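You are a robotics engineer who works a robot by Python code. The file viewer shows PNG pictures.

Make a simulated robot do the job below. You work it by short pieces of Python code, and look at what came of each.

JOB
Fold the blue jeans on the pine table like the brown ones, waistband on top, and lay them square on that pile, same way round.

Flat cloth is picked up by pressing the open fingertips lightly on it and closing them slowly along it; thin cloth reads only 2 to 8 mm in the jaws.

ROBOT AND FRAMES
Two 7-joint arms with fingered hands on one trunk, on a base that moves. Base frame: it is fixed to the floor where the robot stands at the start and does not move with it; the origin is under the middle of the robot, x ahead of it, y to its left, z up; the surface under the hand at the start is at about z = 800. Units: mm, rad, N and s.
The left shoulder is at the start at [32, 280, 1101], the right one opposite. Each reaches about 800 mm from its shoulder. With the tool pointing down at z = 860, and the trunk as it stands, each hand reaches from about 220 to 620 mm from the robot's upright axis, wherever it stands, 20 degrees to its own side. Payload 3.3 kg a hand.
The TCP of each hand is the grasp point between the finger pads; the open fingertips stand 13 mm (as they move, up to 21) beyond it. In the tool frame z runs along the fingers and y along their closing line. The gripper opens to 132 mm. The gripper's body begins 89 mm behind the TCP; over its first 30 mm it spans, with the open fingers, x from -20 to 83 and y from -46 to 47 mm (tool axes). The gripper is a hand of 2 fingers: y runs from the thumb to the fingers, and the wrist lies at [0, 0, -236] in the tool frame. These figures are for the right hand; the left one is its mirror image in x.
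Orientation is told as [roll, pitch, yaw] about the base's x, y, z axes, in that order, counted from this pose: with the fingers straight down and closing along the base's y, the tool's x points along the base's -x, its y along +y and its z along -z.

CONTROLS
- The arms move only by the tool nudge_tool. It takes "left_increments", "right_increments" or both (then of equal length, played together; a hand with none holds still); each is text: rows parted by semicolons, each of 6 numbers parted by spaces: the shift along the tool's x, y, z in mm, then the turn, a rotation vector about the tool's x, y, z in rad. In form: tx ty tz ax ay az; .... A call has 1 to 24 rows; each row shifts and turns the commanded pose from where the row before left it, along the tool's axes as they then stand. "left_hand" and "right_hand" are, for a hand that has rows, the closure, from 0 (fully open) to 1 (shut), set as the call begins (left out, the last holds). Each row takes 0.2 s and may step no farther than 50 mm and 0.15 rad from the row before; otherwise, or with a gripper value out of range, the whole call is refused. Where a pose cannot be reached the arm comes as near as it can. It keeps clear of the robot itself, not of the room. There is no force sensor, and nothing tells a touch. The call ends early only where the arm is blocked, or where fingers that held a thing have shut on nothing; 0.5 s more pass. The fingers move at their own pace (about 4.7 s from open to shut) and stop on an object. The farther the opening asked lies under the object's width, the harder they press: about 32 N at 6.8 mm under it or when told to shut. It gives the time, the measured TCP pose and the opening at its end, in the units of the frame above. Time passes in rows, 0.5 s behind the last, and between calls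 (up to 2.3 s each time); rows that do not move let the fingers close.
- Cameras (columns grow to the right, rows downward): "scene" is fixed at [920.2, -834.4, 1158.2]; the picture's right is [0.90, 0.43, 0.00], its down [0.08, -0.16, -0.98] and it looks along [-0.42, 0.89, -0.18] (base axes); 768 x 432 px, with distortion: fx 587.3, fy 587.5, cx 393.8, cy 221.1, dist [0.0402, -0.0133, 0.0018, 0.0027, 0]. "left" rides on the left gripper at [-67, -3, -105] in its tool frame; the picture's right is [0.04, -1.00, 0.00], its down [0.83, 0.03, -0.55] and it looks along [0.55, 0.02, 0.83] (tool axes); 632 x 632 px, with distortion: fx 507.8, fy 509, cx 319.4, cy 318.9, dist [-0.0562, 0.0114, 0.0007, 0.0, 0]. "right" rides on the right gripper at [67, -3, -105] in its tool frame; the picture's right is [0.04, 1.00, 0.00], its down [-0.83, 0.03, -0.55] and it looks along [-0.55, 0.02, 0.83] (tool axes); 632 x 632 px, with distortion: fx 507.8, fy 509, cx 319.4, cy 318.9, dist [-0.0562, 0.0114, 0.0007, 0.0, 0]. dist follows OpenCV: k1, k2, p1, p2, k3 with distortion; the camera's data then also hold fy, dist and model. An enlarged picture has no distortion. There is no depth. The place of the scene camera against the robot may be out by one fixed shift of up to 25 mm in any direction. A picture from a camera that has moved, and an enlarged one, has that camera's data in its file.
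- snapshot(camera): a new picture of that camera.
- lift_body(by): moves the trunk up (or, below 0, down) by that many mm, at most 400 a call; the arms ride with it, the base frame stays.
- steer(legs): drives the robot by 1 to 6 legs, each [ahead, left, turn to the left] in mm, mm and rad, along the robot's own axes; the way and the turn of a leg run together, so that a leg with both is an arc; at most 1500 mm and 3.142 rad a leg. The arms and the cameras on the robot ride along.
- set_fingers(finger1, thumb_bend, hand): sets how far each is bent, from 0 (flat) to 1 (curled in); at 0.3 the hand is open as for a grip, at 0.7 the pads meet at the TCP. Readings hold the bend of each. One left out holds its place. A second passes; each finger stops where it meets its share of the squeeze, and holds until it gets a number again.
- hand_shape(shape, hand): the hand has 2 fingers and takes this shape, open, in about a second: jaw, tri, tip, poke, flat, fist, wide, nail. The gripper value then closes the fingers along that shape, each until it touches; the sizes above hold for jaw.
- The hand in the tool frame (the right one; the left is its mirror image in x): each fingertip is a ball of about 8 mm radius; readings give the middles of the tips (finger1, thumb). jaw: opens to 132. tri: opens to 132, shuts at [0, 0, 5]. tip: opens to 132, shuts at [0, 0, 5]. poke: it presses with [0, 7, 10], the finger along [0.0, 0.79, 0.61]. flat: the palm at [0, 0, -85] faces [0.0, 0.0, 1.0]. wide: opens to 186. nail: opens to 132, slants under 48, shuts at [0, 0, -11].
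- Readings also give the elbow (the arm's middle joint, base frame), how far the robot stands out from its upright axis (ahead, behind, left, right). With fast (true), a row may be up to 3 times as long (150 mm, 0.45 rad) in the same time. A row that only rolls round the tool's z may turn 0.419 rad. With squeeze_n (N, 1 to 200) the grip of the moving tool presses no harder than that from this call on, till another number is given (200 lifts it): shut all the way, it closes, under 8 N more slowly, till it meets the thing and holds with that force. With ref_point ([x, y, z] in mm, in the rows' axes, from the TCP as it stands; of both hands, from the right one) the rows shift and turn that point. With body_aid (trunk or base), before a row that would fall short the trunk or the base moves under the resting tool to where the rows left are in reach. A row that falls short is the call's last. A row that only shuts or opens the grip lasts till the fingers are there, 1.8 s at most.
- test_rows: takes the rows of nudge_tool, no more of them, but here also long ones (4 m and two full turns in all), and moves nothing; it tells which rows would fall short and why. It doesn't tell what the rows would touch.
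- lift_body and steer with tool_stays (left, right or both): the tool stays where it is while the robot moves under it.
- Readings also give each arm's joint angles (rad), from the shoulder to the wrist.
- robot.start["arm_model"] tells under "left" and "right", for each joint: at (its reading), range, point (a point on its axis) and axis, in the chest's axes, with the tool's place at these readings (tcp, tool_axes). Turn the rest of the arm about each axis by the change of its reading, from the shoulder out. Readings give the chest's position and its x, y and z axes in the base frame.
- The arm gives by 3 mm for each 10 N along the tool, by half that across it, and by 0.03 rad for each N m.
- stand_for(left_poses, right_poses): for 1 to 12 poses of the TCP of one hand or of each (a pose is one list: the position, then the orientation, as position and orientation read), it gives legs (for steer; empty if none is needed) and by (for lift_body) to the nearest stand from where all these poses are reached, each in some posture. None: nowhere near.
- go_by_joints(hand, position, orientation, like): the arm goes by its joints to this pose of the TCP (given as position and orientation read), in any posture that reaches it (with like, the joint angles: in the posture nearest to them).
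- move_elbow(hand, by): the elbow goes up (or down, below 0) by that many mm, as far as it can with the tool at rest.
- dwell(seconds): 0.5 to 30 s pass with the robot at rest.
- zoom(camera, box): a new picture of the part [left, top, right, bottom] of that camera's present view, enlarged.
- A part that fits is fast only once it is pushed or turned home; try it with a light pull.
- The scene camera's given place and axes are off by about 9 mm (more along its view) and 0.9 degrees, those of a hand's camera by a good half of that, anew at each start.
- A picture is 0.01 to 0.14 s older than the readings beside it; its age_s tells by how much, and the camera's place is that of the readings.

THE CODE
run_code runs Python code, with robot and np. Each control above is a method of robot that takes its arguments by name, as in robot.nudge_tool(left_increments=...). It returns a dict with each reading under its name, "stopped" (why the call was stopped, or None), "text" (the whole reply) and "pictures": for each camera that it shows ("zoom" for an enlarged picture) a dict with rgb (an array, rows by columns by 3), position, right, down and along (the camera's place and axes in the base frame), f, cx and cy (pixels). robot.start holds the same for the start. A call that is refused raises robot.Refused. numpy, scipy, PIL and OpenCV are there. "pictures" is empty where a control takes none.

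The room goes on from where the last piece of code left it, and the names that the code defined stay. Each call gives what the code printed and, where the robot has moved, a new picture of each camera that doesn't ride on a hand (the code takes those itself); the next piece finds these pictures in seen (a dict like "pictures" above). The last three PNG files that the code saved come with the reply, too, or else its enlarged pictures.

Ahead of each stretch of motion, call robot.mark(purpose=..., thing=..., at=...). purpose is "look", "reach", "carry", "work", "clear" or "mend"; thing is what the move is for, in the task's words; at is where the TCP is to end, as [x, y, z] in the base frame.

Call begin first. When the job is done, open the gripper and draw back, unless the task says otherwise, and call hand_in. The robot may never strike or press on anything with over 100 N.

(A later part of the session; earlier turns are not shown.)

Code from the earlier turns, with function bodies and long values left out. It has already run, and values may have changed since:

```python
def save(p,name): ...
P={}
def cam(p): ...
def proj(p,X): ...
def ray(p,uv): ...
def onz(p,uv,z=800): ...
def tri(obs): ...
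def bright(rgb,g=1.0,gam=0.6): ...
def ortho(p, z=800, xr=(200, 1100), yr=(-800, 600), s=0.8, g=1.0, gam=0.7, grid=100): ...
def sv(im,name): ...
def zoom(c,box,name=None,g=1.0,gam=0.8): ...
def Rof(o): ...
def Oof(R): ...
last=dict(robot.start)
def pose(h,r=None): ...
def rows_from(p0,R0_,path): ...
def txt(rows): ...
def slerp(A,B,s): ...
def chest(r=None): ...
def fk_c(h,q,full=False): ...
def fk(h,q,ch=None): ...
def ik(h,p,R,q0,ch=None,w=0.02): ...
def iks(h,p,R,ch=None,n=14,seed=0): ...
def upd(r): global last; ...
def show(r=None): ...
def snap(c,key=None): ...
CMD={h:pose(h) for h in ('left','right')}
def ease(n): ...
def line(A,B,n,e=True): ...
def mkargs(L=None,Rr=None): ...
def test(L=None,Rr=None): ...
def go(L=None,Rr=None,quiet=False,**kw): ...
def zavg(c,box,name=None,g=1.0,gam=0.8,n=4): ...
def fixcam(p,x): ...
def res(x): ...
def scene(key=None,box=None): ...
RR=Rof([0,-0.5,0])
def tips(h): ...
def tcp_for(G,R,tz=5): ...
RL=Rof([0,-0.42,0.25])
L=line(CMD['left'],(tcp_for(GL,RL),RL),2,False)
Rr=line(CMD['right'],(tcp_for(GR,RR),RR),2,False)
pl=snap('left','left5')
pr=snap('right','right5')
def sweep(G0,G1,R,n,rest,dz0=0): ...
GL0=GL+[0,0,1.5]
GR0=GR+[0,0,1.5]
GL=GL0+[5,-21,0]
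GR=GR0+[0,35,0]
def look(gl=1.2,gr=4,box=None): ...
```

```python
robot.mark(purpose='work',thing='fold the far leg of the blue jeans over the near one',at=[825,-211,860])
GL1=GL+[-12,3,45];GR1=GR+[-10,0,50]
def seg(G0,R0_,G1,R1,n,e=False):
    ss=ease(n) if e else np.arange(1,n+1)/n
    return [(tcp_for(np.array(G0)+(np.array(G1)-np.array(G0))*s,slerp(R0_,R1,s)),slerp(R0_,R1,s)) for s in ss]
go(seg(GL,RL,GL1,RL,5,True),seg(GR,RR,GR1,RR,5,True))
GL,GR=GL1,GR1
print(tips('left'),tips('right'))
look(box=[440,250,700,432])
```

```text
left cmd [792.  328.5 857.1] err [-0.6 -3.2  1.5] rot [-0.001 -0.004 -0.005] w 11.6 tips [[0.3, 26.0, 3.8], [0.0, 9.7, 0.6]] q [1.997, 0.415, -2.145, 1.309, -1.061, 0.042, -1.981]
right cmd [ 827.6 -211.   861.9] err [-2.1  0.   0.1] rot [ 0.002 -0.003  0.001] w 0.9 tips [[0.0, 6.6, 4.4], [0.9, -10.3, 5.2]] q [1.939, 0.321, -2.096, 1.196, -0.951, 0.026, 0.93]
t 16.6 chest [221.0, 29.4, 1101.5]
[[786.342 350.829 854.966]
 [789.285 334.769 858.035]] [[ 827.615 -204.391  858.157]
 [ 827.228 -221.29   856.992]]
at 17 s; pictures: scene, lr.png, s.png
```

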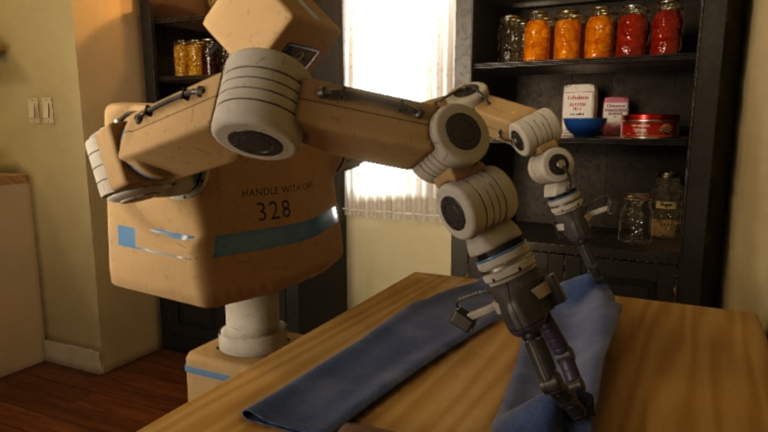

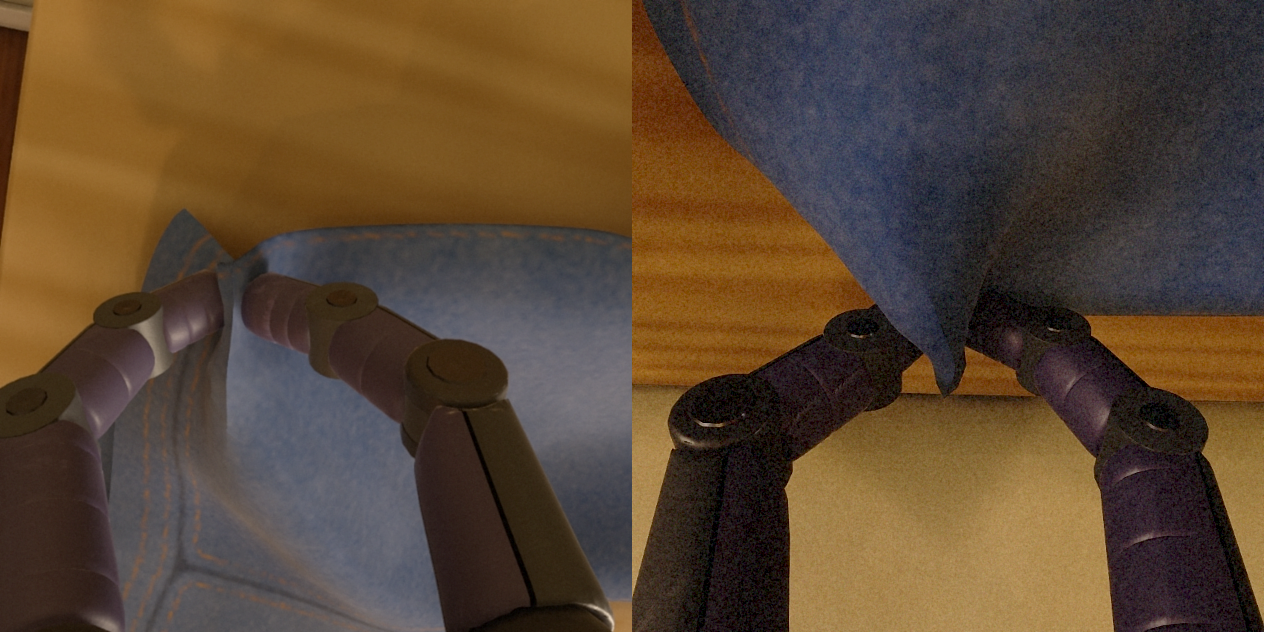

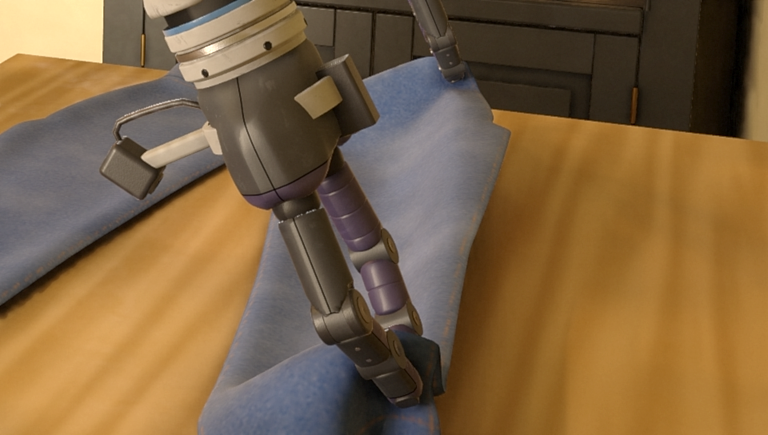

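```python
from scipy.interpolate import CubicSpline
def pinch_off(h): return np.mean(last[h+'_fingertips'],0)
def spline(keys,n,off,e=False):
    # keys: (G, rpy); G is the pinch point, off its place in the tool frame
    G=np.array([k[0] for k in keys],float);O=np.array([k[1] for k in keys],float)
    u=np.arange(len(keys));cs=CubicSpline(u,np.c_[G,O],bc_type='natural')
    ss=(ease(n) if e else np.arange(1,n+1)/n)*u[-1];out=[]
    for v in cs(ss):
        R=Rof(v[3:]);out.append((v[:3]-R@off,R))
    return out
def cur(h,off):
    p,R=CMD[h];return (p+R@off,Oof(R))
def simik(h,path,ch=None):
    q=np.array(last[h+'_joint angles'])
    for p,R in path:
        q,e,a,m,pts=ik(h,p,R,q,ch);print(h,p.round(),round(e,1),round(m,2),q.round(2),pts[3].round())
oL=pinch_off('left');oR=pinch_off('right');print(oL,oR,cur('left',oL),cur('right',oR))
for pe in (0,-0.25,-0.45):
    KL=[cur('left',oL),([735,342,903],[0,-0.4,0.15]),([665,339,922],[0,-0.35+0.3*(pe+.35),0]),([596,336,903],[0,-0.35+0.6*(pe+.35),-0.1]),([548,334,862],[0,pe,-0.15]),([533,333,826],[0,pe,-0.2])]
    KR=[cur('right',oR),([760,-213,925],[0,-0.45,0]),([665,-215,948],[0,-0.4+0.3*(pe+.4),0]),([580,-217,915],[0,-0.4+0.6*(pe+.4),0]),([520,-218,866],[0,pe,0]),([493,-218,826],[0,pe,0])]
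    L=spline(KL,20,oL);Rr=spline(KR,20,oR)
    print(pe);test(L,Rr)
    simik('left',L[3::4]);simik('right',Rr[3::4])
```

```text
[ 0.15 17.85  2.2 ] [ 0.45 -1.85  4.8 ] (array([788.345, 345.979, 854.995]), array([-0.  , -0.42,  0.25])) (array([ 829.509, -212.85 ,  857.46 ]), array([ 0. , -0.5,  0. ]))
0
every row is in reach
left fingertips at the last pose, as now bent (base frame): [[534.0, 339.0, 826.0], [530.0, 322.0, 830.0]]
right fingertips at the last pose, as now bent (base frame): [[492.0, -211.0, 826.0], [492.0, -227.0, 826.0]]
left [737. 324. 905.] 0.0 0.31 [ 2.16  0.55 -2.11  1.61 -1.15  0.06 -1.96] [ 472.  439. 1220.]
left [665. 321. 924.] 0.1 0.28 [ 2.32  0.63 -2.16  1.81 -1.19  0.27 -2.01] [ 442.  459. 1248.]
left [594. 318. 905.] 0.1 0.26 [ 2.35  0.72 -2.14  2.06 -1.21  0.3  -1.96] [ 426.  481. 1245.]
left [545. 316. 864.] 0.1 0.27 [ 2.26  0.72 -2.16  2.15 -1.2   0.31 -1.93] [ 438.  482. 1228.]
left [530. 315. 828.] 0.1 0.28 [ 2.15  0.75 -2.14  2.22 -1.19  0.18 -1.94] [ 447.  488. 1202.]
right [ 758. -211.  930.] 0.0 0.33 [ 2.15  0.43 -2.04  1.51 -1.13  0.09  1.09] [ 481. -351. 1226.]
right [ 664. -213.  953.] 0.1 0.3 [ 2.37  0.48 -2.11  1.81 -1.17  0.32  1.28] [ 444. -366. 1272.]
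right [ 580. -215.  920.] 0.1 0.29 [ 2.38  0.58 -2.08  2.13 -1.18  0.33  1.48] [ 433. -391. 1267.]
right [ 520. -216.  871.] 0.1 0.26 [ 2.27  0.6  -2.08  2.25 -1.16  0.33  1.58] [ 447. -398. 1241.]
right [ 493. -216.  831.] 0.2 0.14 [ 2.15  0.61 -2.08  2.37 -1.14  0.16  1.68] [ 461. -400. 1215.]
-0.25
right hand would fall short: row 16, 17, 18, 19, 20 (row 16: joint 3, 4 at its end (1 is at the shoulder); short by 5.0 mm and 0.0 rad; the last pose is in reach with the trunk moved by 100.0 mm; with body_aid the robot looks for a place from which the rows are in reach)
left fingertips at the last pose, as now bent (base frame): [[534.0, 339.0, 826.0], [530.0, 322.0, 830.0]]
right fingertips at the last pose, as now bent (base frame): [[492.0, -211.0, 826.0], [492.0, -227.0, 826.0]]
left [737. 324. 905.] 0.0 0.31 [ 2.16  0.55 -2.11  1.61 -1.15  0.06 -1.96] [ 472.  439. 1220.]
left [664. 321. 924.] 0.1 0.28 [ 2.32  0.68 -2.12  1.91 -1.19  0.16 -1.96] [ 436.  472. 1243.]
left [594. 318. 905.] 0.1 0.25 [ 2.35  0.81 -2.08  2.23 -1.22  0.12 -1.86] [ 413.  502. 1234.]
left [545. 316. 864.] 0.3 0.08 [ 2.27  0.86 -2.09  2.43 -1.21  0.   -1.78] [ 415.  513. 1214.]
left [529. 316. 828.] 0.4 0.03 [ 2.14  0.88 -2.11  2.48 -1.18 -0.15 -1.81] [ 424.  517. 1188.]
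right [ 758. -211.  930.] 0.0 0.33 [ 2.15  0.43 -2.04  1.51 -1.13  0.09  1.09] [ 481. -351. 1226.]
right [ 664. -213.  953.] 0.1 0.3 [ 2.37  0.52 -2.08  1.91 -1.17  0.22  1.34] [ 440. -377. 1269.]
right [ 579. -215.  920.] 0.2 0.21 [ 2.4   0.62 -2.04  2.3  -1.18  0.15  1.62] [ 426. -400. 1266.]
right [ 519. -216.  871.] 2.1 0.0 [ 2.38  0.57 -2.16  2.51 -1.06  0.02  1.81] [ 434. -391. 1265.]
right [ 492. -216.  831.] 15.6 0.0 [ 2.46  0.29 -2.57  2.51 -0.64 -0.15  1.82] [ 444. -323. 1293.]
-0.45
left hand would fall short: row 15, 16, 17, 18 (row 15: joint 3, 4 at its end (1 is at the shoulder); short by 17.0 mm and 0.017 rad; the last pose is in reach with the trunk moved by 100.0 mm; with body_aid the robot looks for a place from which the rows are in reach)
right hand would fall short: row 14, 15, 16, 17, 18, 19, 20 (row 14: joint 3, 4 at its end (1 is at the shoulder); short by 23.0 mm and 0.017 rad; the last pose is in reach with the trunk moved by 150.0 mm; with body_aid the robot looks for a place from which the rows are in reach)
left fingertips at the last pose, as now bent (base frame): [[534.0, 339.0, 826.0], [529.0, 322.0, 830.0]]
right fingertips at the last pose, as now bent (base frame): [[492.0, -211.0, 826.0], [492.0, -227.0, 826.0]]
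left [737. 324. 905.] 0.0 0.31 [ 2.16  0.55 -2.11  1.61 -1.15  0.06 -1.96] [ 472.  439. 1220.]
left [664. 321. 924.] 0.1 0.28 [ 2.31  0.72 -2.09  1.98 -1.19  0.08 -1.92] [ 431.  480. 1238.]
left [593. 318. 905.] 0.2 0.15 [ 2.34  0.87 -2.06  2.37 -1.22 -0.04 -1.79] [ 405.  515. 1225.]
left [545. 316. 864.] 15.4 0.0 [ 2.54  0.75 -2.57  2.51 -0.81 -0.25 -1.8 ] [ 396.  495. 1263.]
left [529. 316. 828.] 20.9 0.0 [ 2.36  0.82 -2.57  2.51 -0.79 -0.4  -1.93] [ 412.  509. 1225.]
right [ 758. -211.  930.] 0.0 0.33 [ 2.15  0.43 -2.04  1.51 -1.13  0.09  1.09] [ 481. -351. 1226.]
right [ 663. -213.  953.] 0.1 0.3 [ 2.37  0.55 -2.06  1.98 -1.17  0.13  1.38] [ 437. -384. 1267.]
right [ 578. -215.  920.] 0.3 0.08 [ 2.42  0.61 -2.05  2.43 -1.18 -0.01  1.74] [ 423. -400. 1270.]
right [ 518. -216.  871.] 30.0 0.0 [ 2.6   0.25 -2.57  2.51 -0.63 -0.19  1.86] [ 417. -310. 1323.]
right [ 491. -216.  831.] 44.6 0.0 [ 2.39  0.17 -2.57  2.51 -0.67 -0.37  1.95] [ 462. -286. 1284.]
at 17 s; pictures: scene
```

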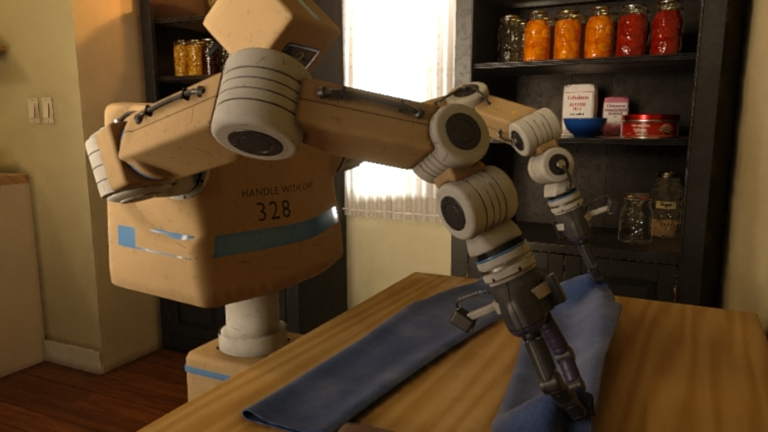

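```python
KL=[cur('left',oL),([762,344,886],[0,-0.55,0.17]),([730,341,906],[0,-0.7,0.05])]
KR=[cur('right',oR),([790,-214,908],[0,-0.6,0]),([738,-215,938],[0,-0.68,0])]
L=spline(KL,7,oL,True);Rr=spline(KR,7,oR,True)
t=test(L,Rr)
if 'short' not in t:
    robot.mark(purpose='work',thing='fold the far leg of the blue jeans over the near one',at=[490,-217,828])
    go(L,Rr)
    look(box=[380,200,700,432])
```

```text
every row is in reach
left fingertips at the last pose, as now bent (base frame): [[730.0, 347.0, 906.0], [728.0, 330.0, 909.0]]
right fingertips at the last pose, as now bent (base frame): [[737.0, -208.0, 939.0], [737.0, -224.0, 939.0]]
left cmd [729.6 323.1 907.8] err [-1.5 -2.1  1.7] rot [-0.005 -0.003 -0.001] w 10.0 tips [[-0.1, 25.4, 4.1], [-0.4, 7.1, 0.1]] q [2.18, 0.728, -2.115, 2.026, -1.049, -0.387, -1.861]
right cmd [ 735.3 -213.2  942. ] err [-2.1 -0.6  0.3] rot [ 0.005 -0.004 -0.003] w 0.9 tips [[0.0, 6.6, 4.4], [0.9, -10.3, 5.2]] q [2.201, 0.586, -2.007, 1.95, -1.129, -0.271, 1.326]
t 18.9 chest [219.7, 29.5, 1101.3]
at 20 s; pictures: scene, lr.png, s.png
```

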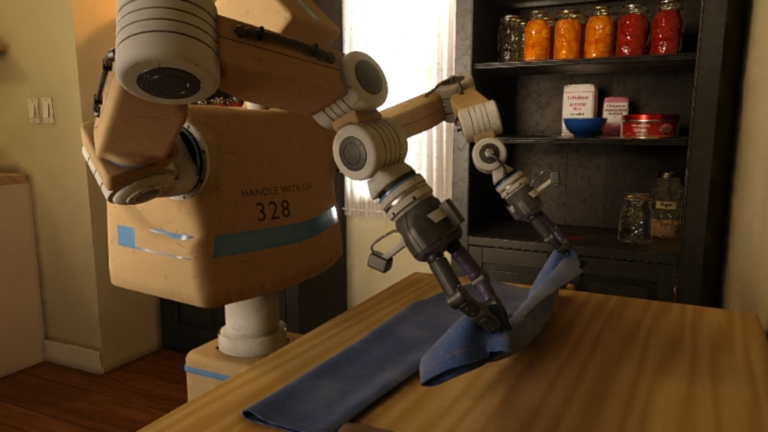

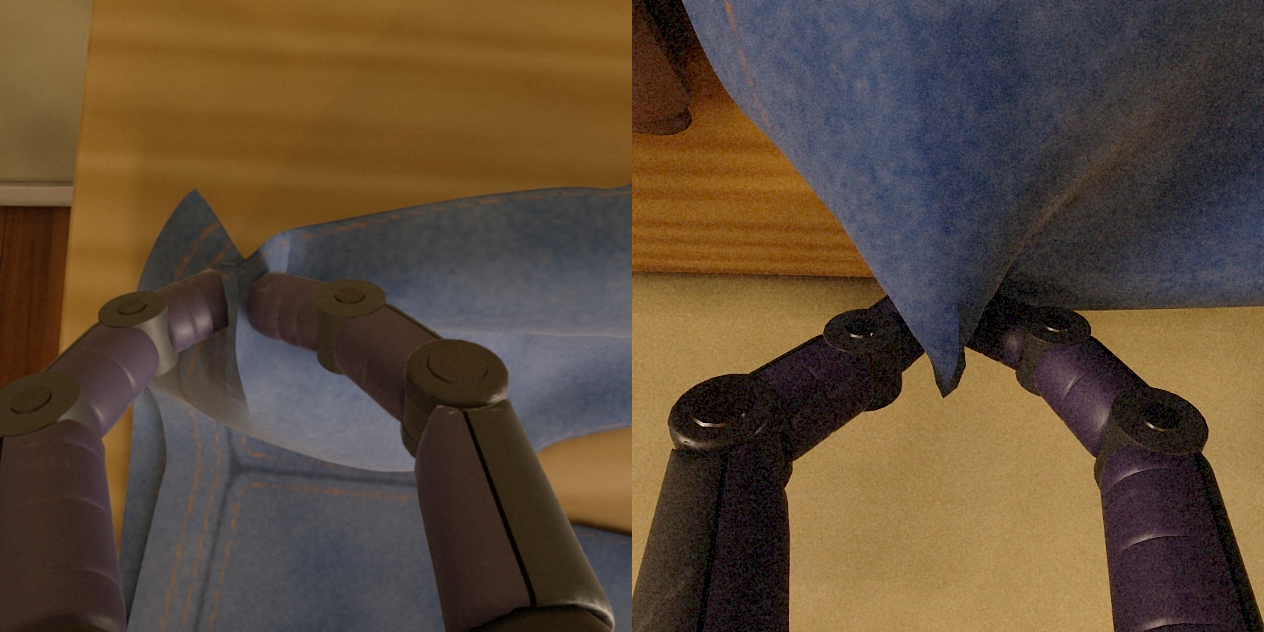

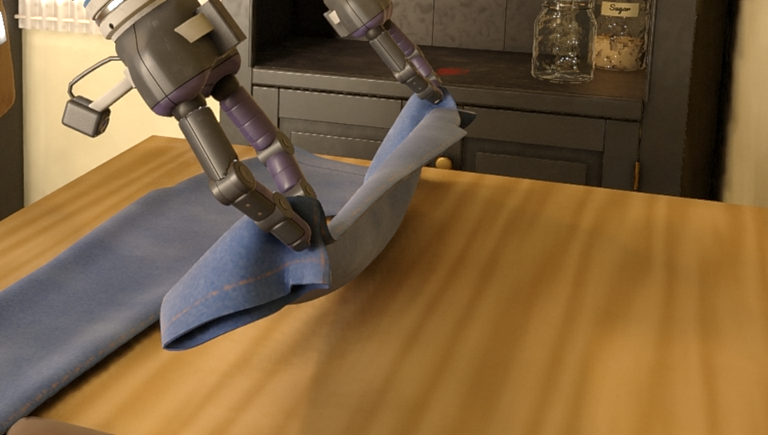

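```python
oL=pinch_off('left');oR=pinch_off('right')
KL=[cur('left',oL),([728,338,908],[0,-1.0,0.03]),([728,336,910],[0,-1.3,0.0])]
KR=[cur('right',oR),([738,-216,932],[0,-1.05,0]),([738,-217,915],[0,-1.42,0])]
L=spline(KL,8,oL,True);Rr=spline(KR,8,oR,True)
t=test(L,Rr)
simik('left',L[1::3]);simik('right',Rr[1::3])
if 'short' not in t:
    go(L,Rr)
    look(box=[380,200,700,432])
```

```text
every row is in reach
left fingertips at the last pose, as now bent (base frame): [[730.0, 343.0, 911.0], [725.0, 327.0, 912.0]]
right fingertips at the last pose, as now bent (base frame): [[736.0, -210.0, 916.0], [736.0, -226.0, 916.0]]
left [728. 323. 908.] 0.1 0.34 [ 2.    0.82 -1.93  2.09 -1.13 -0.62 -1.9 ] [ 446.  502. 1171.]
left [726. 321. 909.] 0.1 0.27 [ 1.58  0.98 -1.63  2.24 -0.94 -1.09 -2.22] [ 423.  534. 1091.]
left [726. 320. 910.] 3.9 0.0 [ 1.99  0.32 -2.57  2.23 -1.47 -1.45 -0.75] [ 509.  384. 1179.]
right [ 735. -214.  940.] 0.1 0.33 [ 2.13  0.62 -1.98  2.05 -1.14 -0.52  1.37] [ 461. -400. 1211.]
right [ 734. -214.  930.] 0.5 0.3 [ 1.84  0.68 -1.89  2.21 -1.16 -1.15  1.4 ] [ 473. -416. 1141.]
right [ 733. -215.  916.] 0.3 0.27 [ 1.85  0.46 -2.3   2.17 -1.06 -1.58  1.7 ] [ 501. -365. 1142.]
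left cmd [725.9 319.8 910.3] err [ 1.4 -1.4  3.1] rot [0.001 0.07  0.006] w 10.0 tips [[-0.1, 25.4, 4.1], [1.1, 8.2, -0.3]] q [1.965, 0.88, -2.571, 2.281, 0.496, -1.211, -3.032]
right cmd [ 733.3 -215.2  916.2] err [-2.3 -0.9  0. ] rot [ 0.003 -0.001  0.005] w 0.9 tips [[0.0, 6.6, 4.4], [0.9, -10.3, 5.2]] q [1.862, 0.483, -2.309, 2.196, -1.04, -1.599, 1.681]
t 21.8 chest [219.6, 29.8, 1101.1]
at 23 s; pictures: scene, lr.png, s.png
```

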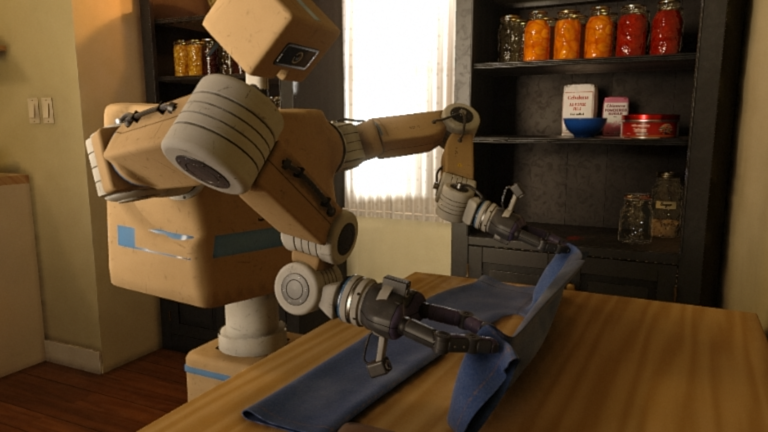

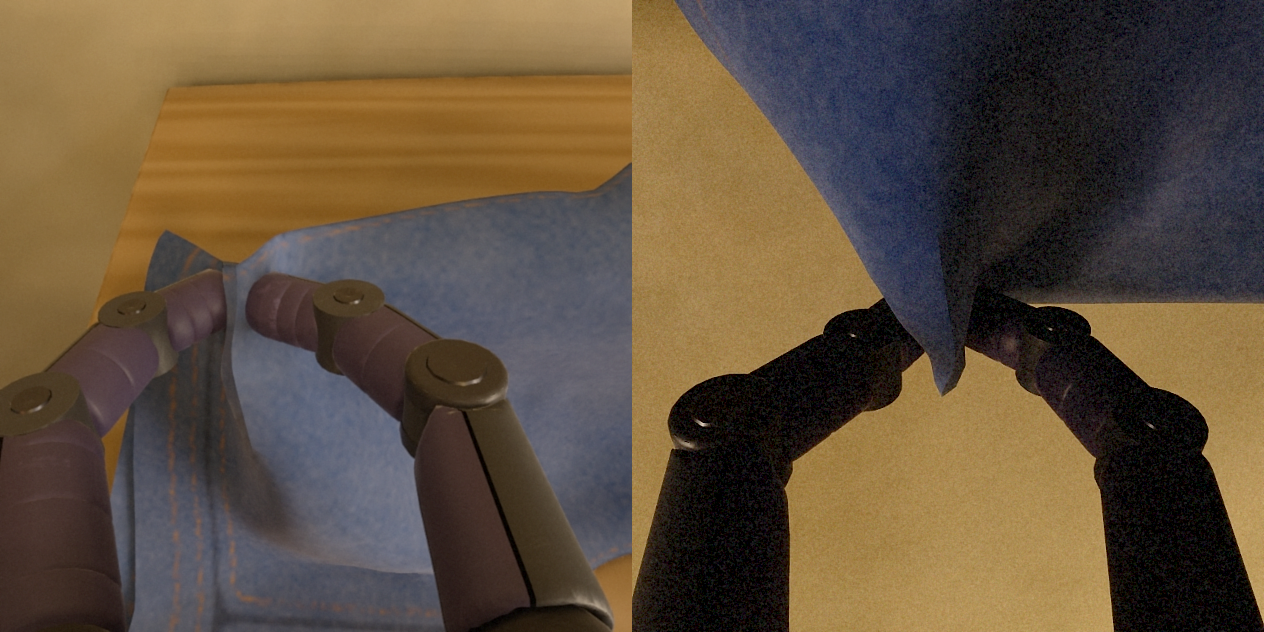

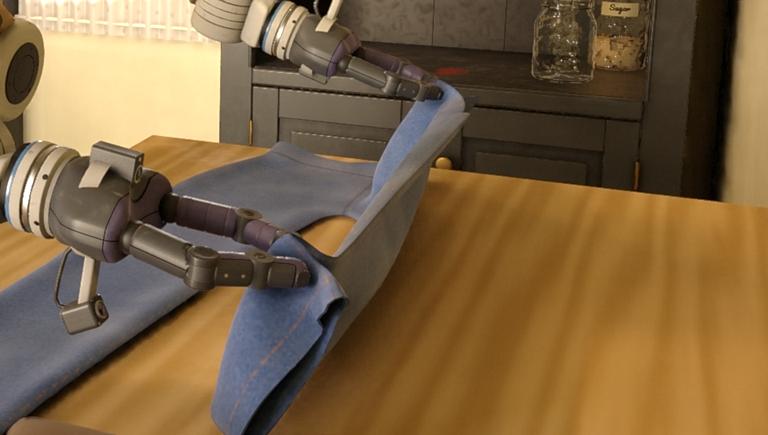

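```python
def ony(p,uv,y):
    c,d=ray(p,uv);t=(y-c[1])/d[:,1];return c+d*t[:,None]
def onx(p,uv,x):
    c,d=ray(p,uv);t=(x-c[0])/d[:,0];return c+d*t[:,None]
p=scene('S',[400,310,560,432]);sv(bright(p['rgb'],1.5,0.8),'s.png')
print(proj(p,tips('right')))
p0=scene('S0',[380,200,700,432])
for y in (-260,-280,-300):print(y,ony(p0,[[232,434],[212,412],[345,297],[325,322],[85,333]],y).round())
print(last['left_elbow'],last['right_elbow'],tips('left'),tips('right'))
for s in iks('left',*CMD['left']):print(s)
```

```text
[[441.602 114.289]
 [429.152 136.619]]
-260 [[ 711. -260.  829.]
 [ 699. -260.  840.]
 [ 771. -260.  922.]
 [ 761. -260.  906.]
 [ 618. -260.  871.]]
-280 [[ 718. -280.  841.]
 [ 706. -280.  851.]
 [ 775. -280.  931.]
 [ 766. -280.  915.]
 [ 628. -280.  881.]]
-300 [[ 724. -300.  852.]
 [ 712. -300.  862.]
 [ 779. -300.  939.]
 [ 770. -300.  924.]
 [ 637. -300.  891.]]
[432.0, 523.0, 1143.0] [498.0, -369.0, 1144.0] [[731.05  343.724 912.149]
 [726.602 326.497 912.472]] [[ 735.319 -209.378  915.56 ]
 [ 736.057 -226.272  914.508]]
(array([ 0.584,  0.928, -1.034,  2.251,  0.678, -1.051,  2.206]), np.float64(0.26), array([347., 527., 940.]))
(array([ 0.147,  0.388, -0.227,  2.259,  0.163, -1.015,  1.873]), np.float64(0.25), array([288., 413., 833.]))
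(array([ 2.055, -0.309,  2.566,  2.237,  1.132, -1.403, -2.067]), np.float64(0.0), array([ 503.,  234., 1195.]))
at 23 s; pictures: s.png
```

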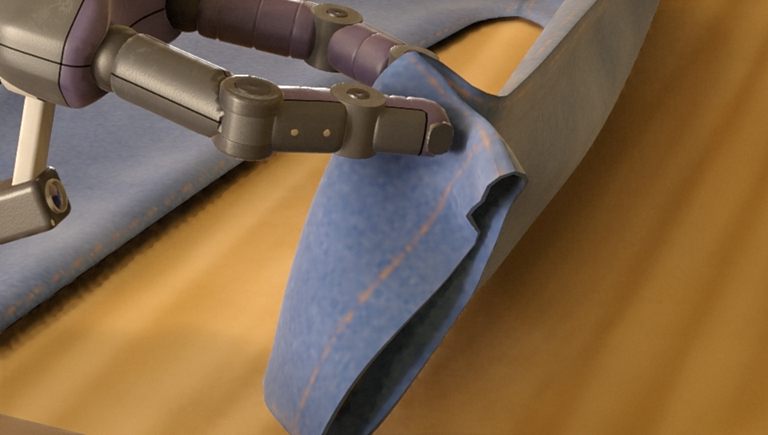

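```python
oL=pinch_off('left');oR=pinch_off('right')
print(cur('left',oL),cur('right',oR))
KL=[cur('left',oL),([727,336,911],[0,-1.2,0.0])]
KR=[cur('right',oR),([722,-217,890],[0,-1.4,0])]
L=spline(KL,4,oL,True);Rr=spline(KR,4,oR,True)
t=test(L,Rr)
robot.mark(purpose='work',thing='fold the far leg of the blue jeans over the near one',at=[590,-217,890])
if 'short' not in t:
    go(L,Rr)
    p=scene('S1',[380,200,700,432]);sv(bright(p['rgb'],1.3,0.85),'s1.png')
    def drive(legs,**kw):
        b0=np.array(last['robot x, y, heading']);P0={h:pose(h) for h in CMD}
        r=upd(robot.steer(legs=legs,**kw))
        for h in CMD:
            p,R=pose(h);dR=R@P0[h][1].T
            CMD[h]=(p+(CMD[h][0]-P0[h][0]),dR@CMD[h][1])
        print(r['stopped'],r['time'],r['robot x, y, heading'],'L',tips('left').mean(0),'R',tips('right').mean(0),r['left_grip_width'],r['right_grip_width'])
        return r
    drive([[-130,0,0]])
    look(box=[230,200,630,432])
```

```text
(array([727.607, 336.55 , 909.331]), array([ 0. , -1.3,  0. ])) (array([ 738., -217.,  915.]), array([ 0.  , -1.42,  0.  ]))
every row is in reach
left fingertips at the last pose, as now bent (base frame): [[730.0, 343.0, 913.0], [726.0, 326.0, 915.0]]
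right fingertips at the last pose, as now bent (base frame): [[720.0, -210.0, 891.0], [720.0, -226.0, 891.0]]
left cmd [725.4 319.2 912.2] err [ 0.5 -1.8  2.5] rot [-0.007  0.067  0.008] w 10.0 tips [[-0.1, 25.4, 4.1], [1.1, 8.2, -0.3]] q [1.977, 0.906, -2.176, 2.281, -0.635, -1.11, -2.176]
right cmd [ 717.3 -215.2  891.3] err [-1.7 -1.2  0.4] rot [ 0.004 -0.     0.003] w 0.9 tips [[0.0, 6.6, 4.4], [0.9, -10.3, 5.2]] q [1.759, 0.51, -2.272, 2.203, -1.052, -1.667, 1.653]
t 23.9 chest [219.6, 29.5, 1101.4]
None 25.6 [69.9, 30.6, -0.006] L [595.429 335.41  913.849] R [ 588.255 -217.642  890.833] 10.2 0.9
at 26 s; pictures: scene, s1.png, lr.png, s.png
```

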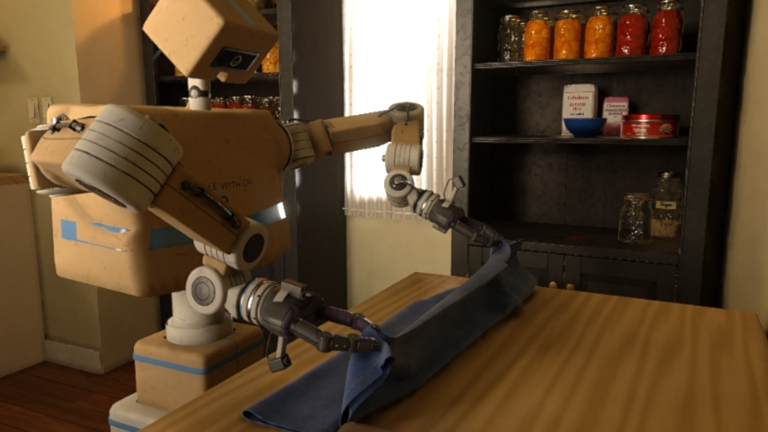

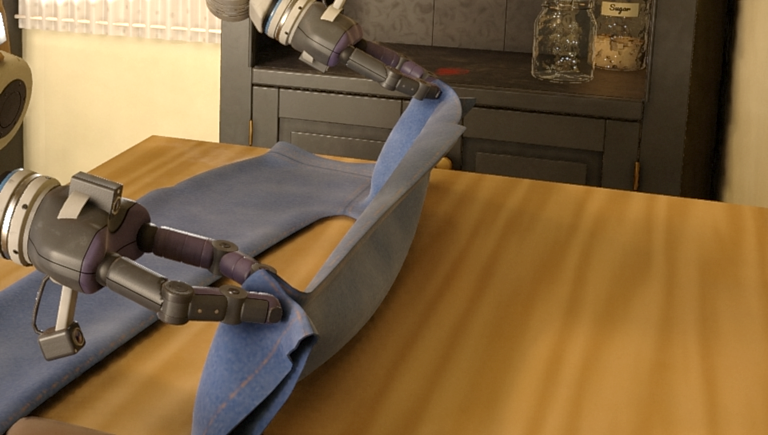

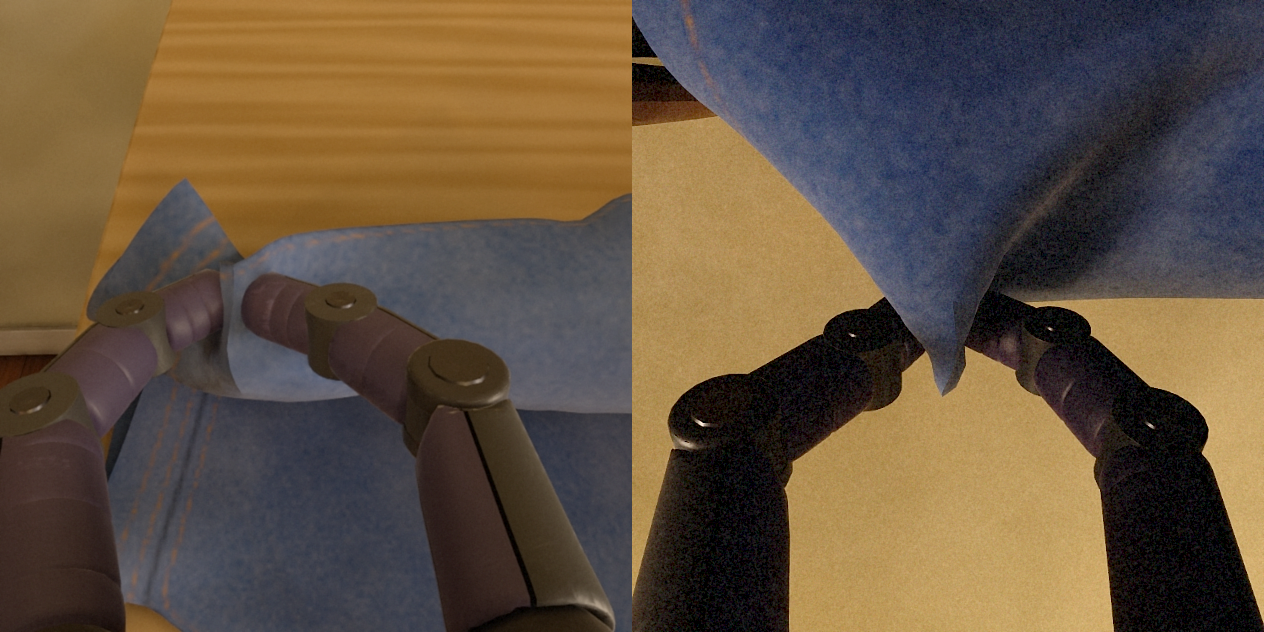

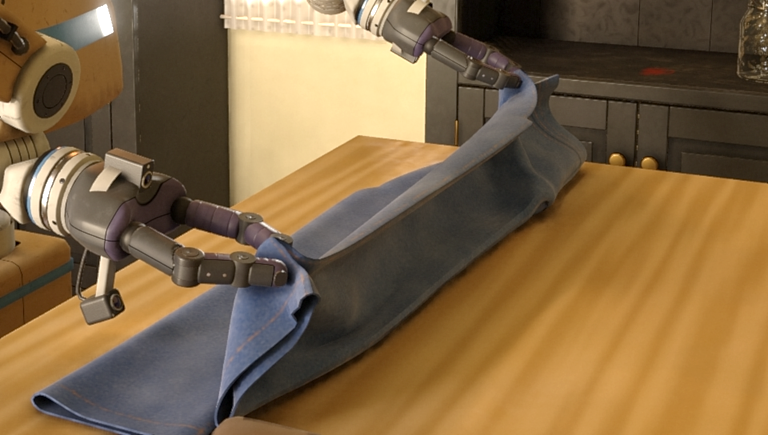

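```python
CMD['left']=(CMD['left'][0],pose('left')[1])
p=scene('S',[290,320,440,432]);sv(bright(p['rgb'],1.8,0.8),'s.png')
p2=scene('S2',[420,220,560,330]);sv(bright(p2['rgb'],1.8,0.8),'s2.png')
print(proj(p,tips('right')),proj(p,[[582,-300,805],[582,-260,810],[582,-200,810],[620,-200,805]]))
print(proj(p2,[[665,420,805],[665,210,805],[522,420,812]]))
```

```text
[[426.175  79.244]
 [403.291 101.344]] [[261.362 473.484]
 [329.801 392.997]
 [420.054 308.55 ]
 [528.303 348.387]]
[[575.031 269.24 ]
 [485.249 382.858]
 [320.687 224.629]]
at 26 s; pictures: s.png, s2.png
```

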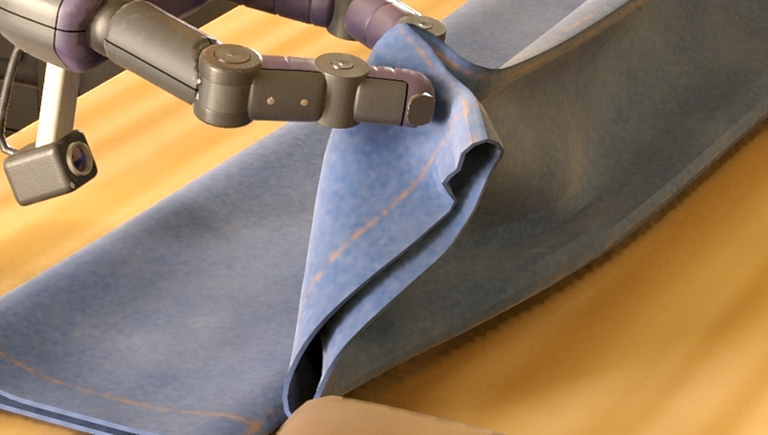

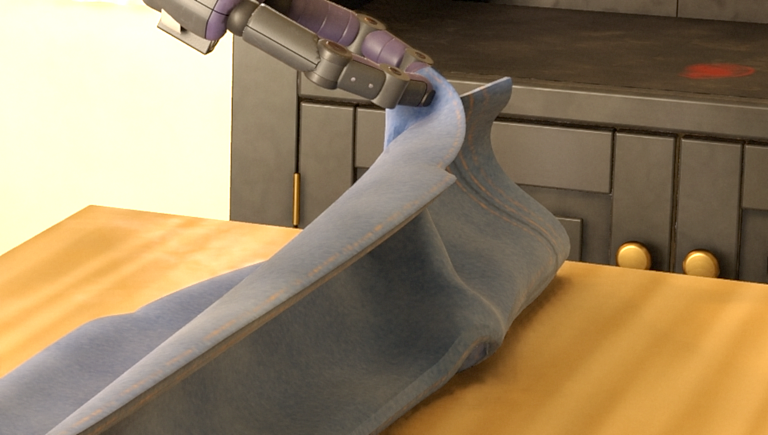

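```python
oL=pinch_off('left');oR=pinch_off('right')
print(cur('left',oL),cur('right',oR))
print(onz(P['S'],[[760,125],[600,262],[450,345],[330,395]],806).round())
for pl_,pr_ in ((-1.1,-1.25),(-0.95,-1.1)):
    KL=[cur('left',oL),([568,335,890],[0,(-1.13+pl_)/2,0.0]),([548,335,858],[0,pl_,0.0])]
    KR=[cur('right',oR),([548,-218,878],[0,(-1.4+pr_)/2,0]),([515,-218,856],[0,pr_,0])]
    L=spline(KL,8,oL,True);Rr=spline(KR,8,oR,True)
    t=test(L,Rr)
    simik('left',L[1::3]);simik('right',Rr[1::3])
```

```text
(array([594.94 , 337.21 , 911.303]), array([-0.012, -1.131,  0.019])) (array([ 589.996, -216.409,  890.4  ]), array([ 0.   , -1.4  , -0.002]))
[[ 629.    4.  806.]
 [ 618. -136.  806.]
 [ 598. -211.  806.]
 [ 579. -255.  806.]]
every row is in reach
left fingertips at the last pose, as now bent (base frame): [[551.0, 341.0, 860.0], [547.0, 324.0, 861.0]]
right fingertips at the last pose, as now bent (base frame): [[514.0, -211.0, 857.0], [514.0, -227.0, 857.0]]
left [582. 319. 904.] 0.2 0.22 [ 1.46  1.05 -1.58  2.3  -0.73 -1.16 -2.45] [ 273.  547. 1073.]
left [560. 318. 882.] 1.0 0.16 [ 1.43  1.1  -1.73  2.35 -0.38 -1.22 -2.71] [ 259.  556. 1066.]
left [546. 318. 859.] 3.6 0.0 [ 1.78  0.98 -2.42  2.35  0.31 -1.23 -3.  ] [ 284.  541. 1108.]
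right [ 568. -215.  888.] 0.2 0.27 [ 1.68  0.59 -2.15  2.25 -1.06 -1.67  1.54] [ 358. -393. 1097.]
right [ 532. -216.  874.] 0.2 0.14 [ 1.5   0.72 -1.96  2.37 -1.04 -1.71  1.32] [ 334. -424. 1060.]
right [ 511. -216.  858.] 0.3 0.09 [ 1.38  0.77 -1.87  2.42 -1.02 -1.73  1.23] [ 321. -435. 1037.]
every row is in reach
left fingertips at the last pose, as now bent (base frame): [[550.0, 341.0, 859.0], [547.0, 324.0, 862.0]]
right fingertips at the last pose, as now bent (base frame): [[514.0, -211.0, 857.0], [514.0, -227.0, 857.0]]
left [582. 319. 904.] 0.1 0.23 [ 1.53  1.01 -1.59  2.29 -0.91 -1.11 -2.27] [ 283.  541. 1083.]
left [560. 318. 882.] 0.3 0.18 [ 1.67  0.96 -1.78  2.33 -1.05 -1.07 -2.02] [ 295.  531. 1103.]
left [546. 318. 859.] 0.3 0.18 [ 1.66  0.95 -1.82  2.33 -1.07 -1.06 -1.98] [ 298.  529. 1100.]
right [ 568. -215.  888.] 0.2 0.25 [ 1.69  0.61 -2.13  2.26 -1.06 -1.63  1.5 ] [ 355. -398. 1100.]
right [ 533. -216.  874.] 0.2 0.11 [ 1.39  0.83 -1.72  2.4  -0.95 -1.55  1.04] [ 311. -449. 1045.]
right [ 511. -216.  859.] 0.3 0.05 [ 0.99  0.93 -1.29  2.46 -0.74 -1.5   0.57] [ 263. -469.  989.]
at 26 s; pictures: scene
```

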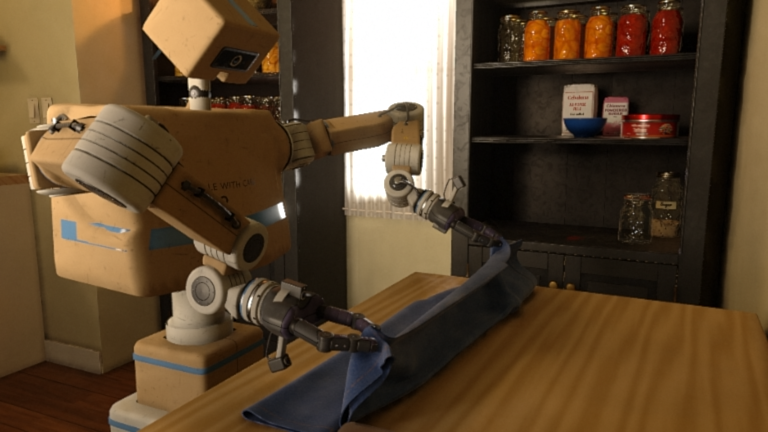

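```python
KL=[cur('left',oL),([568,335,890],[0,-1.05,0.0]),([548,333,858],[0,-1.0,0.0])]
KR=[cur('right',oR),([550,-219,879],[0,-1.33,0]),([518,-221,858],[0,-1.26,0])]
L=spline(KL,8,oL,True);Rr=spline(KR,8,oR,True)
robot.mark(purpose='work',thing='lay the far leg of the blue jeans on the near one',at=Rr[-1][0].round().tolist())
go(L,Rr)
p=scene('S1',[220,320,420,432]);sv(bright(p['rgb'],1.6,0.8),'s1.png')
look(box=[230,220,600,432])
```

```text
left cmd [546.4 315.9 858.8] err [ 1.8 -1.4  2.2] rot [-0.003 -0.002  0.003] w 10.0 tips [[-0.1, 25.4, 4.1], [-0.2, 8.0, -0.1]] q [1.887, 0.859, -2.161, 2.365, -0.885, -1.14, -1.904]
right cmd [ 513.6 -219.2  859.9] err [-2.1 -1.5  0. ] rot [ 0.007 -0.002  0.007] w 0.9 tips [[0.0, 6.6, 4.4], [0.9, -10.3, 5.2]] q [1.592, 0.707, -2.161, 2.44, -0.864, -1.751, 1.299]
t 27.9 chest [88.2, 30.0, 1100.5]
at 28 s; pictures: scene, s1.png, lr.png, s.png
```

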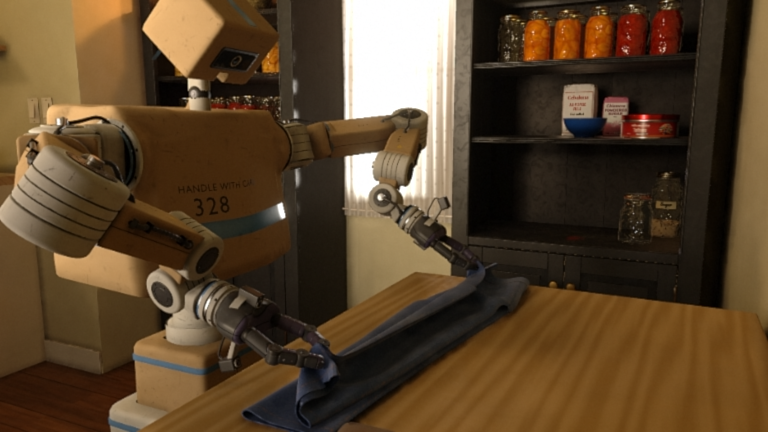

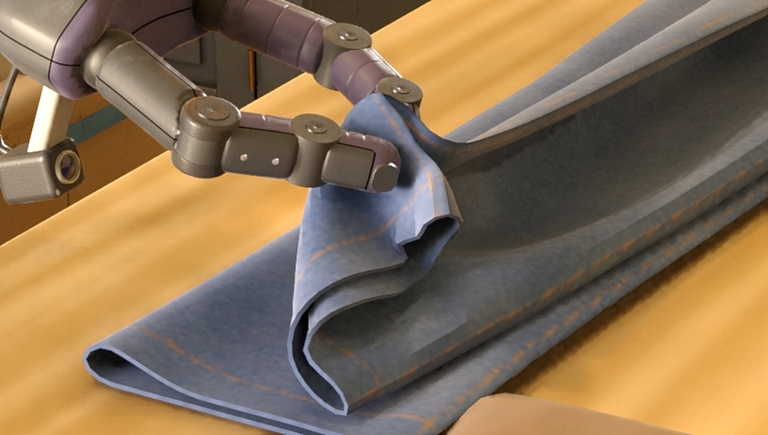

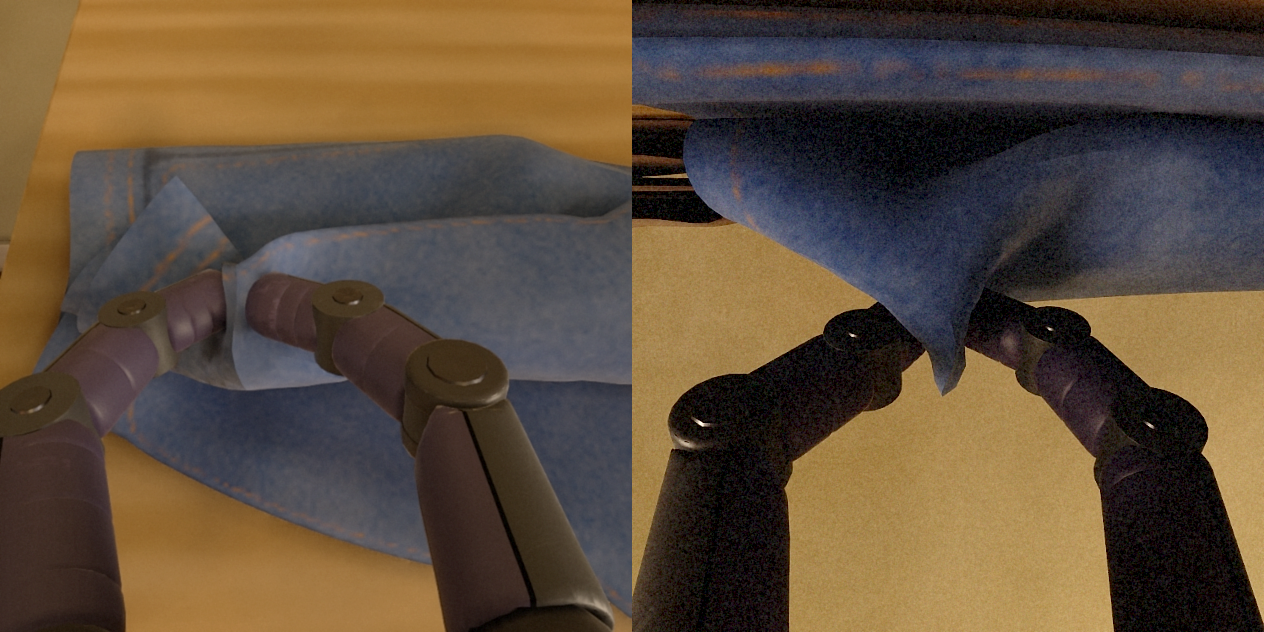

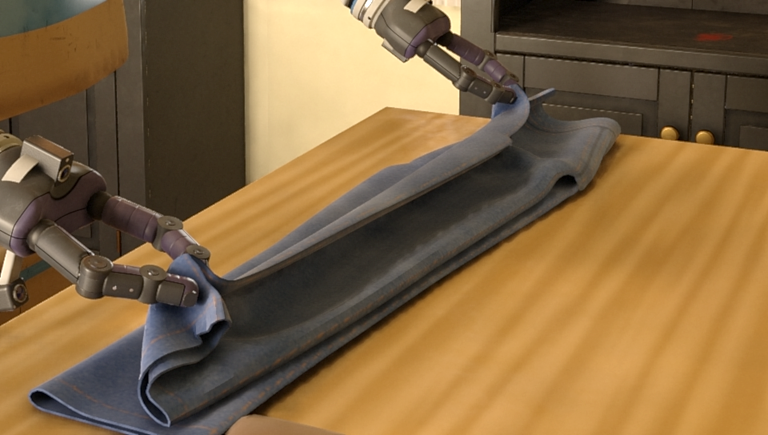

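```python
p=P['S1']
print('upper hem inner corner',onz(p,[[345,413]],812).round(),'upper inner edge',onz(p,[[500,322],[650,237],[760,170]],818).round())
print('lower hem outer corner',onz(p,[[88,360]],808).round(),'lower hem',onz(p,[[280,425]],806).round(),'lower inner edge',onz(p,[[450,420],[600,305],[760,195]],808).round())
print('flap hip',tri([(P['S'],[511,143]),(P['L'],[605,216])]))
print('fold waist end',tri([(P['S'],[617,125]),(P['L'],[76,153])]))
print('fold crotch end',tri([(P['S'],[578,178]),(P['L'],[520,138])]))
print('waist corner',tri([(P['S'],[555,90]),(P['L'],[177,177])]))
print('lower waist corner',onz(P['L'],[[35,375],[118,435]],812))
```

```text
upper hem inner corner [[ 549. -296.  812.]] upper inner edge [[ 568. -236.  818.]
 [ 584. -160.  818.]
 [ 596.  -91.  818.]]
lower hem outer corner [[ 456. -297.  808.]] lower hem [[ 529. -301.  806.]] lower inner edge [[ 575. -279.  808.]
 [ 582. -194.  808.]
 [ 596.  -90.  808.]]
flap hip (array([585.072, 225.243, 842.05 ]), [np.float64(0.35107332016292475), np.float64(0.3510733201627295)])
fold waist end (array([641.994, 414.573, 818.978]), [np.float64(1.0735147064712356), np.float64(1.0735147064711028)])
fold crotch end (array([645.214, 232.396, 814.622]), [np.float64(1.398092445985978), np.float64(1.3980924459861113)])
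waist corner (array([589.827, 354.572, 863.424]), [np.float64(1.2430919469607113), np.float64(1.2430919469606145)])
lower waist corner [[548.806 414.884 812.   ]
 [527.661 382.486 812.   ]]
at 28 s; pictures: none, as the robot has not moved
```

```python
oL=pinch_off('left');oR=pinch_off('right')
KL=[cur('left',oL),([526,336,845],[0,-0.98,0.0])]
KR=[cur('right',oR),([518,-221,858],[0,-1.26,0])]
L=spline(KL,4,oL,True)
t=test(L)
if 'short' not in t:
    go(L)
    p=scene('S1',[400,230,560,340]);sv(bright(p['rgb'],1.6,0.8),'s1.png')
    KL=[cur('left',oL),([520,337,846],[0,-0.95,0]),([492,345,858],[0,-0.75,0.0]),([470,360,900],[0,-0.45,0.0])]
    KR=[cur('right',oR),([514,-223,859],[0,-1.22,0]),([490,-240,872],[0,-0.9,0]),([470,-275,915],[0,-0.45,0])]
    L=spline(KL,13,oL);Rr=spline(KR,13,oR)
    test(L,Rr)
    look()
```

```text
every row is in reach
left fingertips at the last pose, as now bent (base frame): [[528.0, 342.0, 846.0], [525.0, 325.0, 849.0]]
left cmd [524.3 319.3 846. ] err [ 1.3 -1.9  1.8] rot [-0.005 -0.001 -0.   ] w 10.2 tips [[-0.1, 25.4, 4.1], [-0.2, 8.0, -0.1]] q [1.861, 0.86, -2.189, 2.426, -0.937, -1.197, -1.827]
t 29.3 chest [88.2, 30.0, 1100.6]
right hand would fall short: row 7, 8, 9, 10, 11, 12, 13 (row 7: joint 3, 4 at its end (1 is at the shoulder); short by 8.0 mm and 0.07 rad; another posture of the arm reaches the last pose; with body_aid the robot looks for a place from which the rows are in reach)
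left fingertips at the last pose, as now bent (base frame): [[471.0, 366.0, 901.0], [469.0, 349.0, 904.0]]
right fingertips at the last pose, as now bent (base frame): [[469.0, -269.0, 915.0], [469.0, -285.0, 915.0]]
at 30 s; pictures: scene, s1.png, lr.png
```

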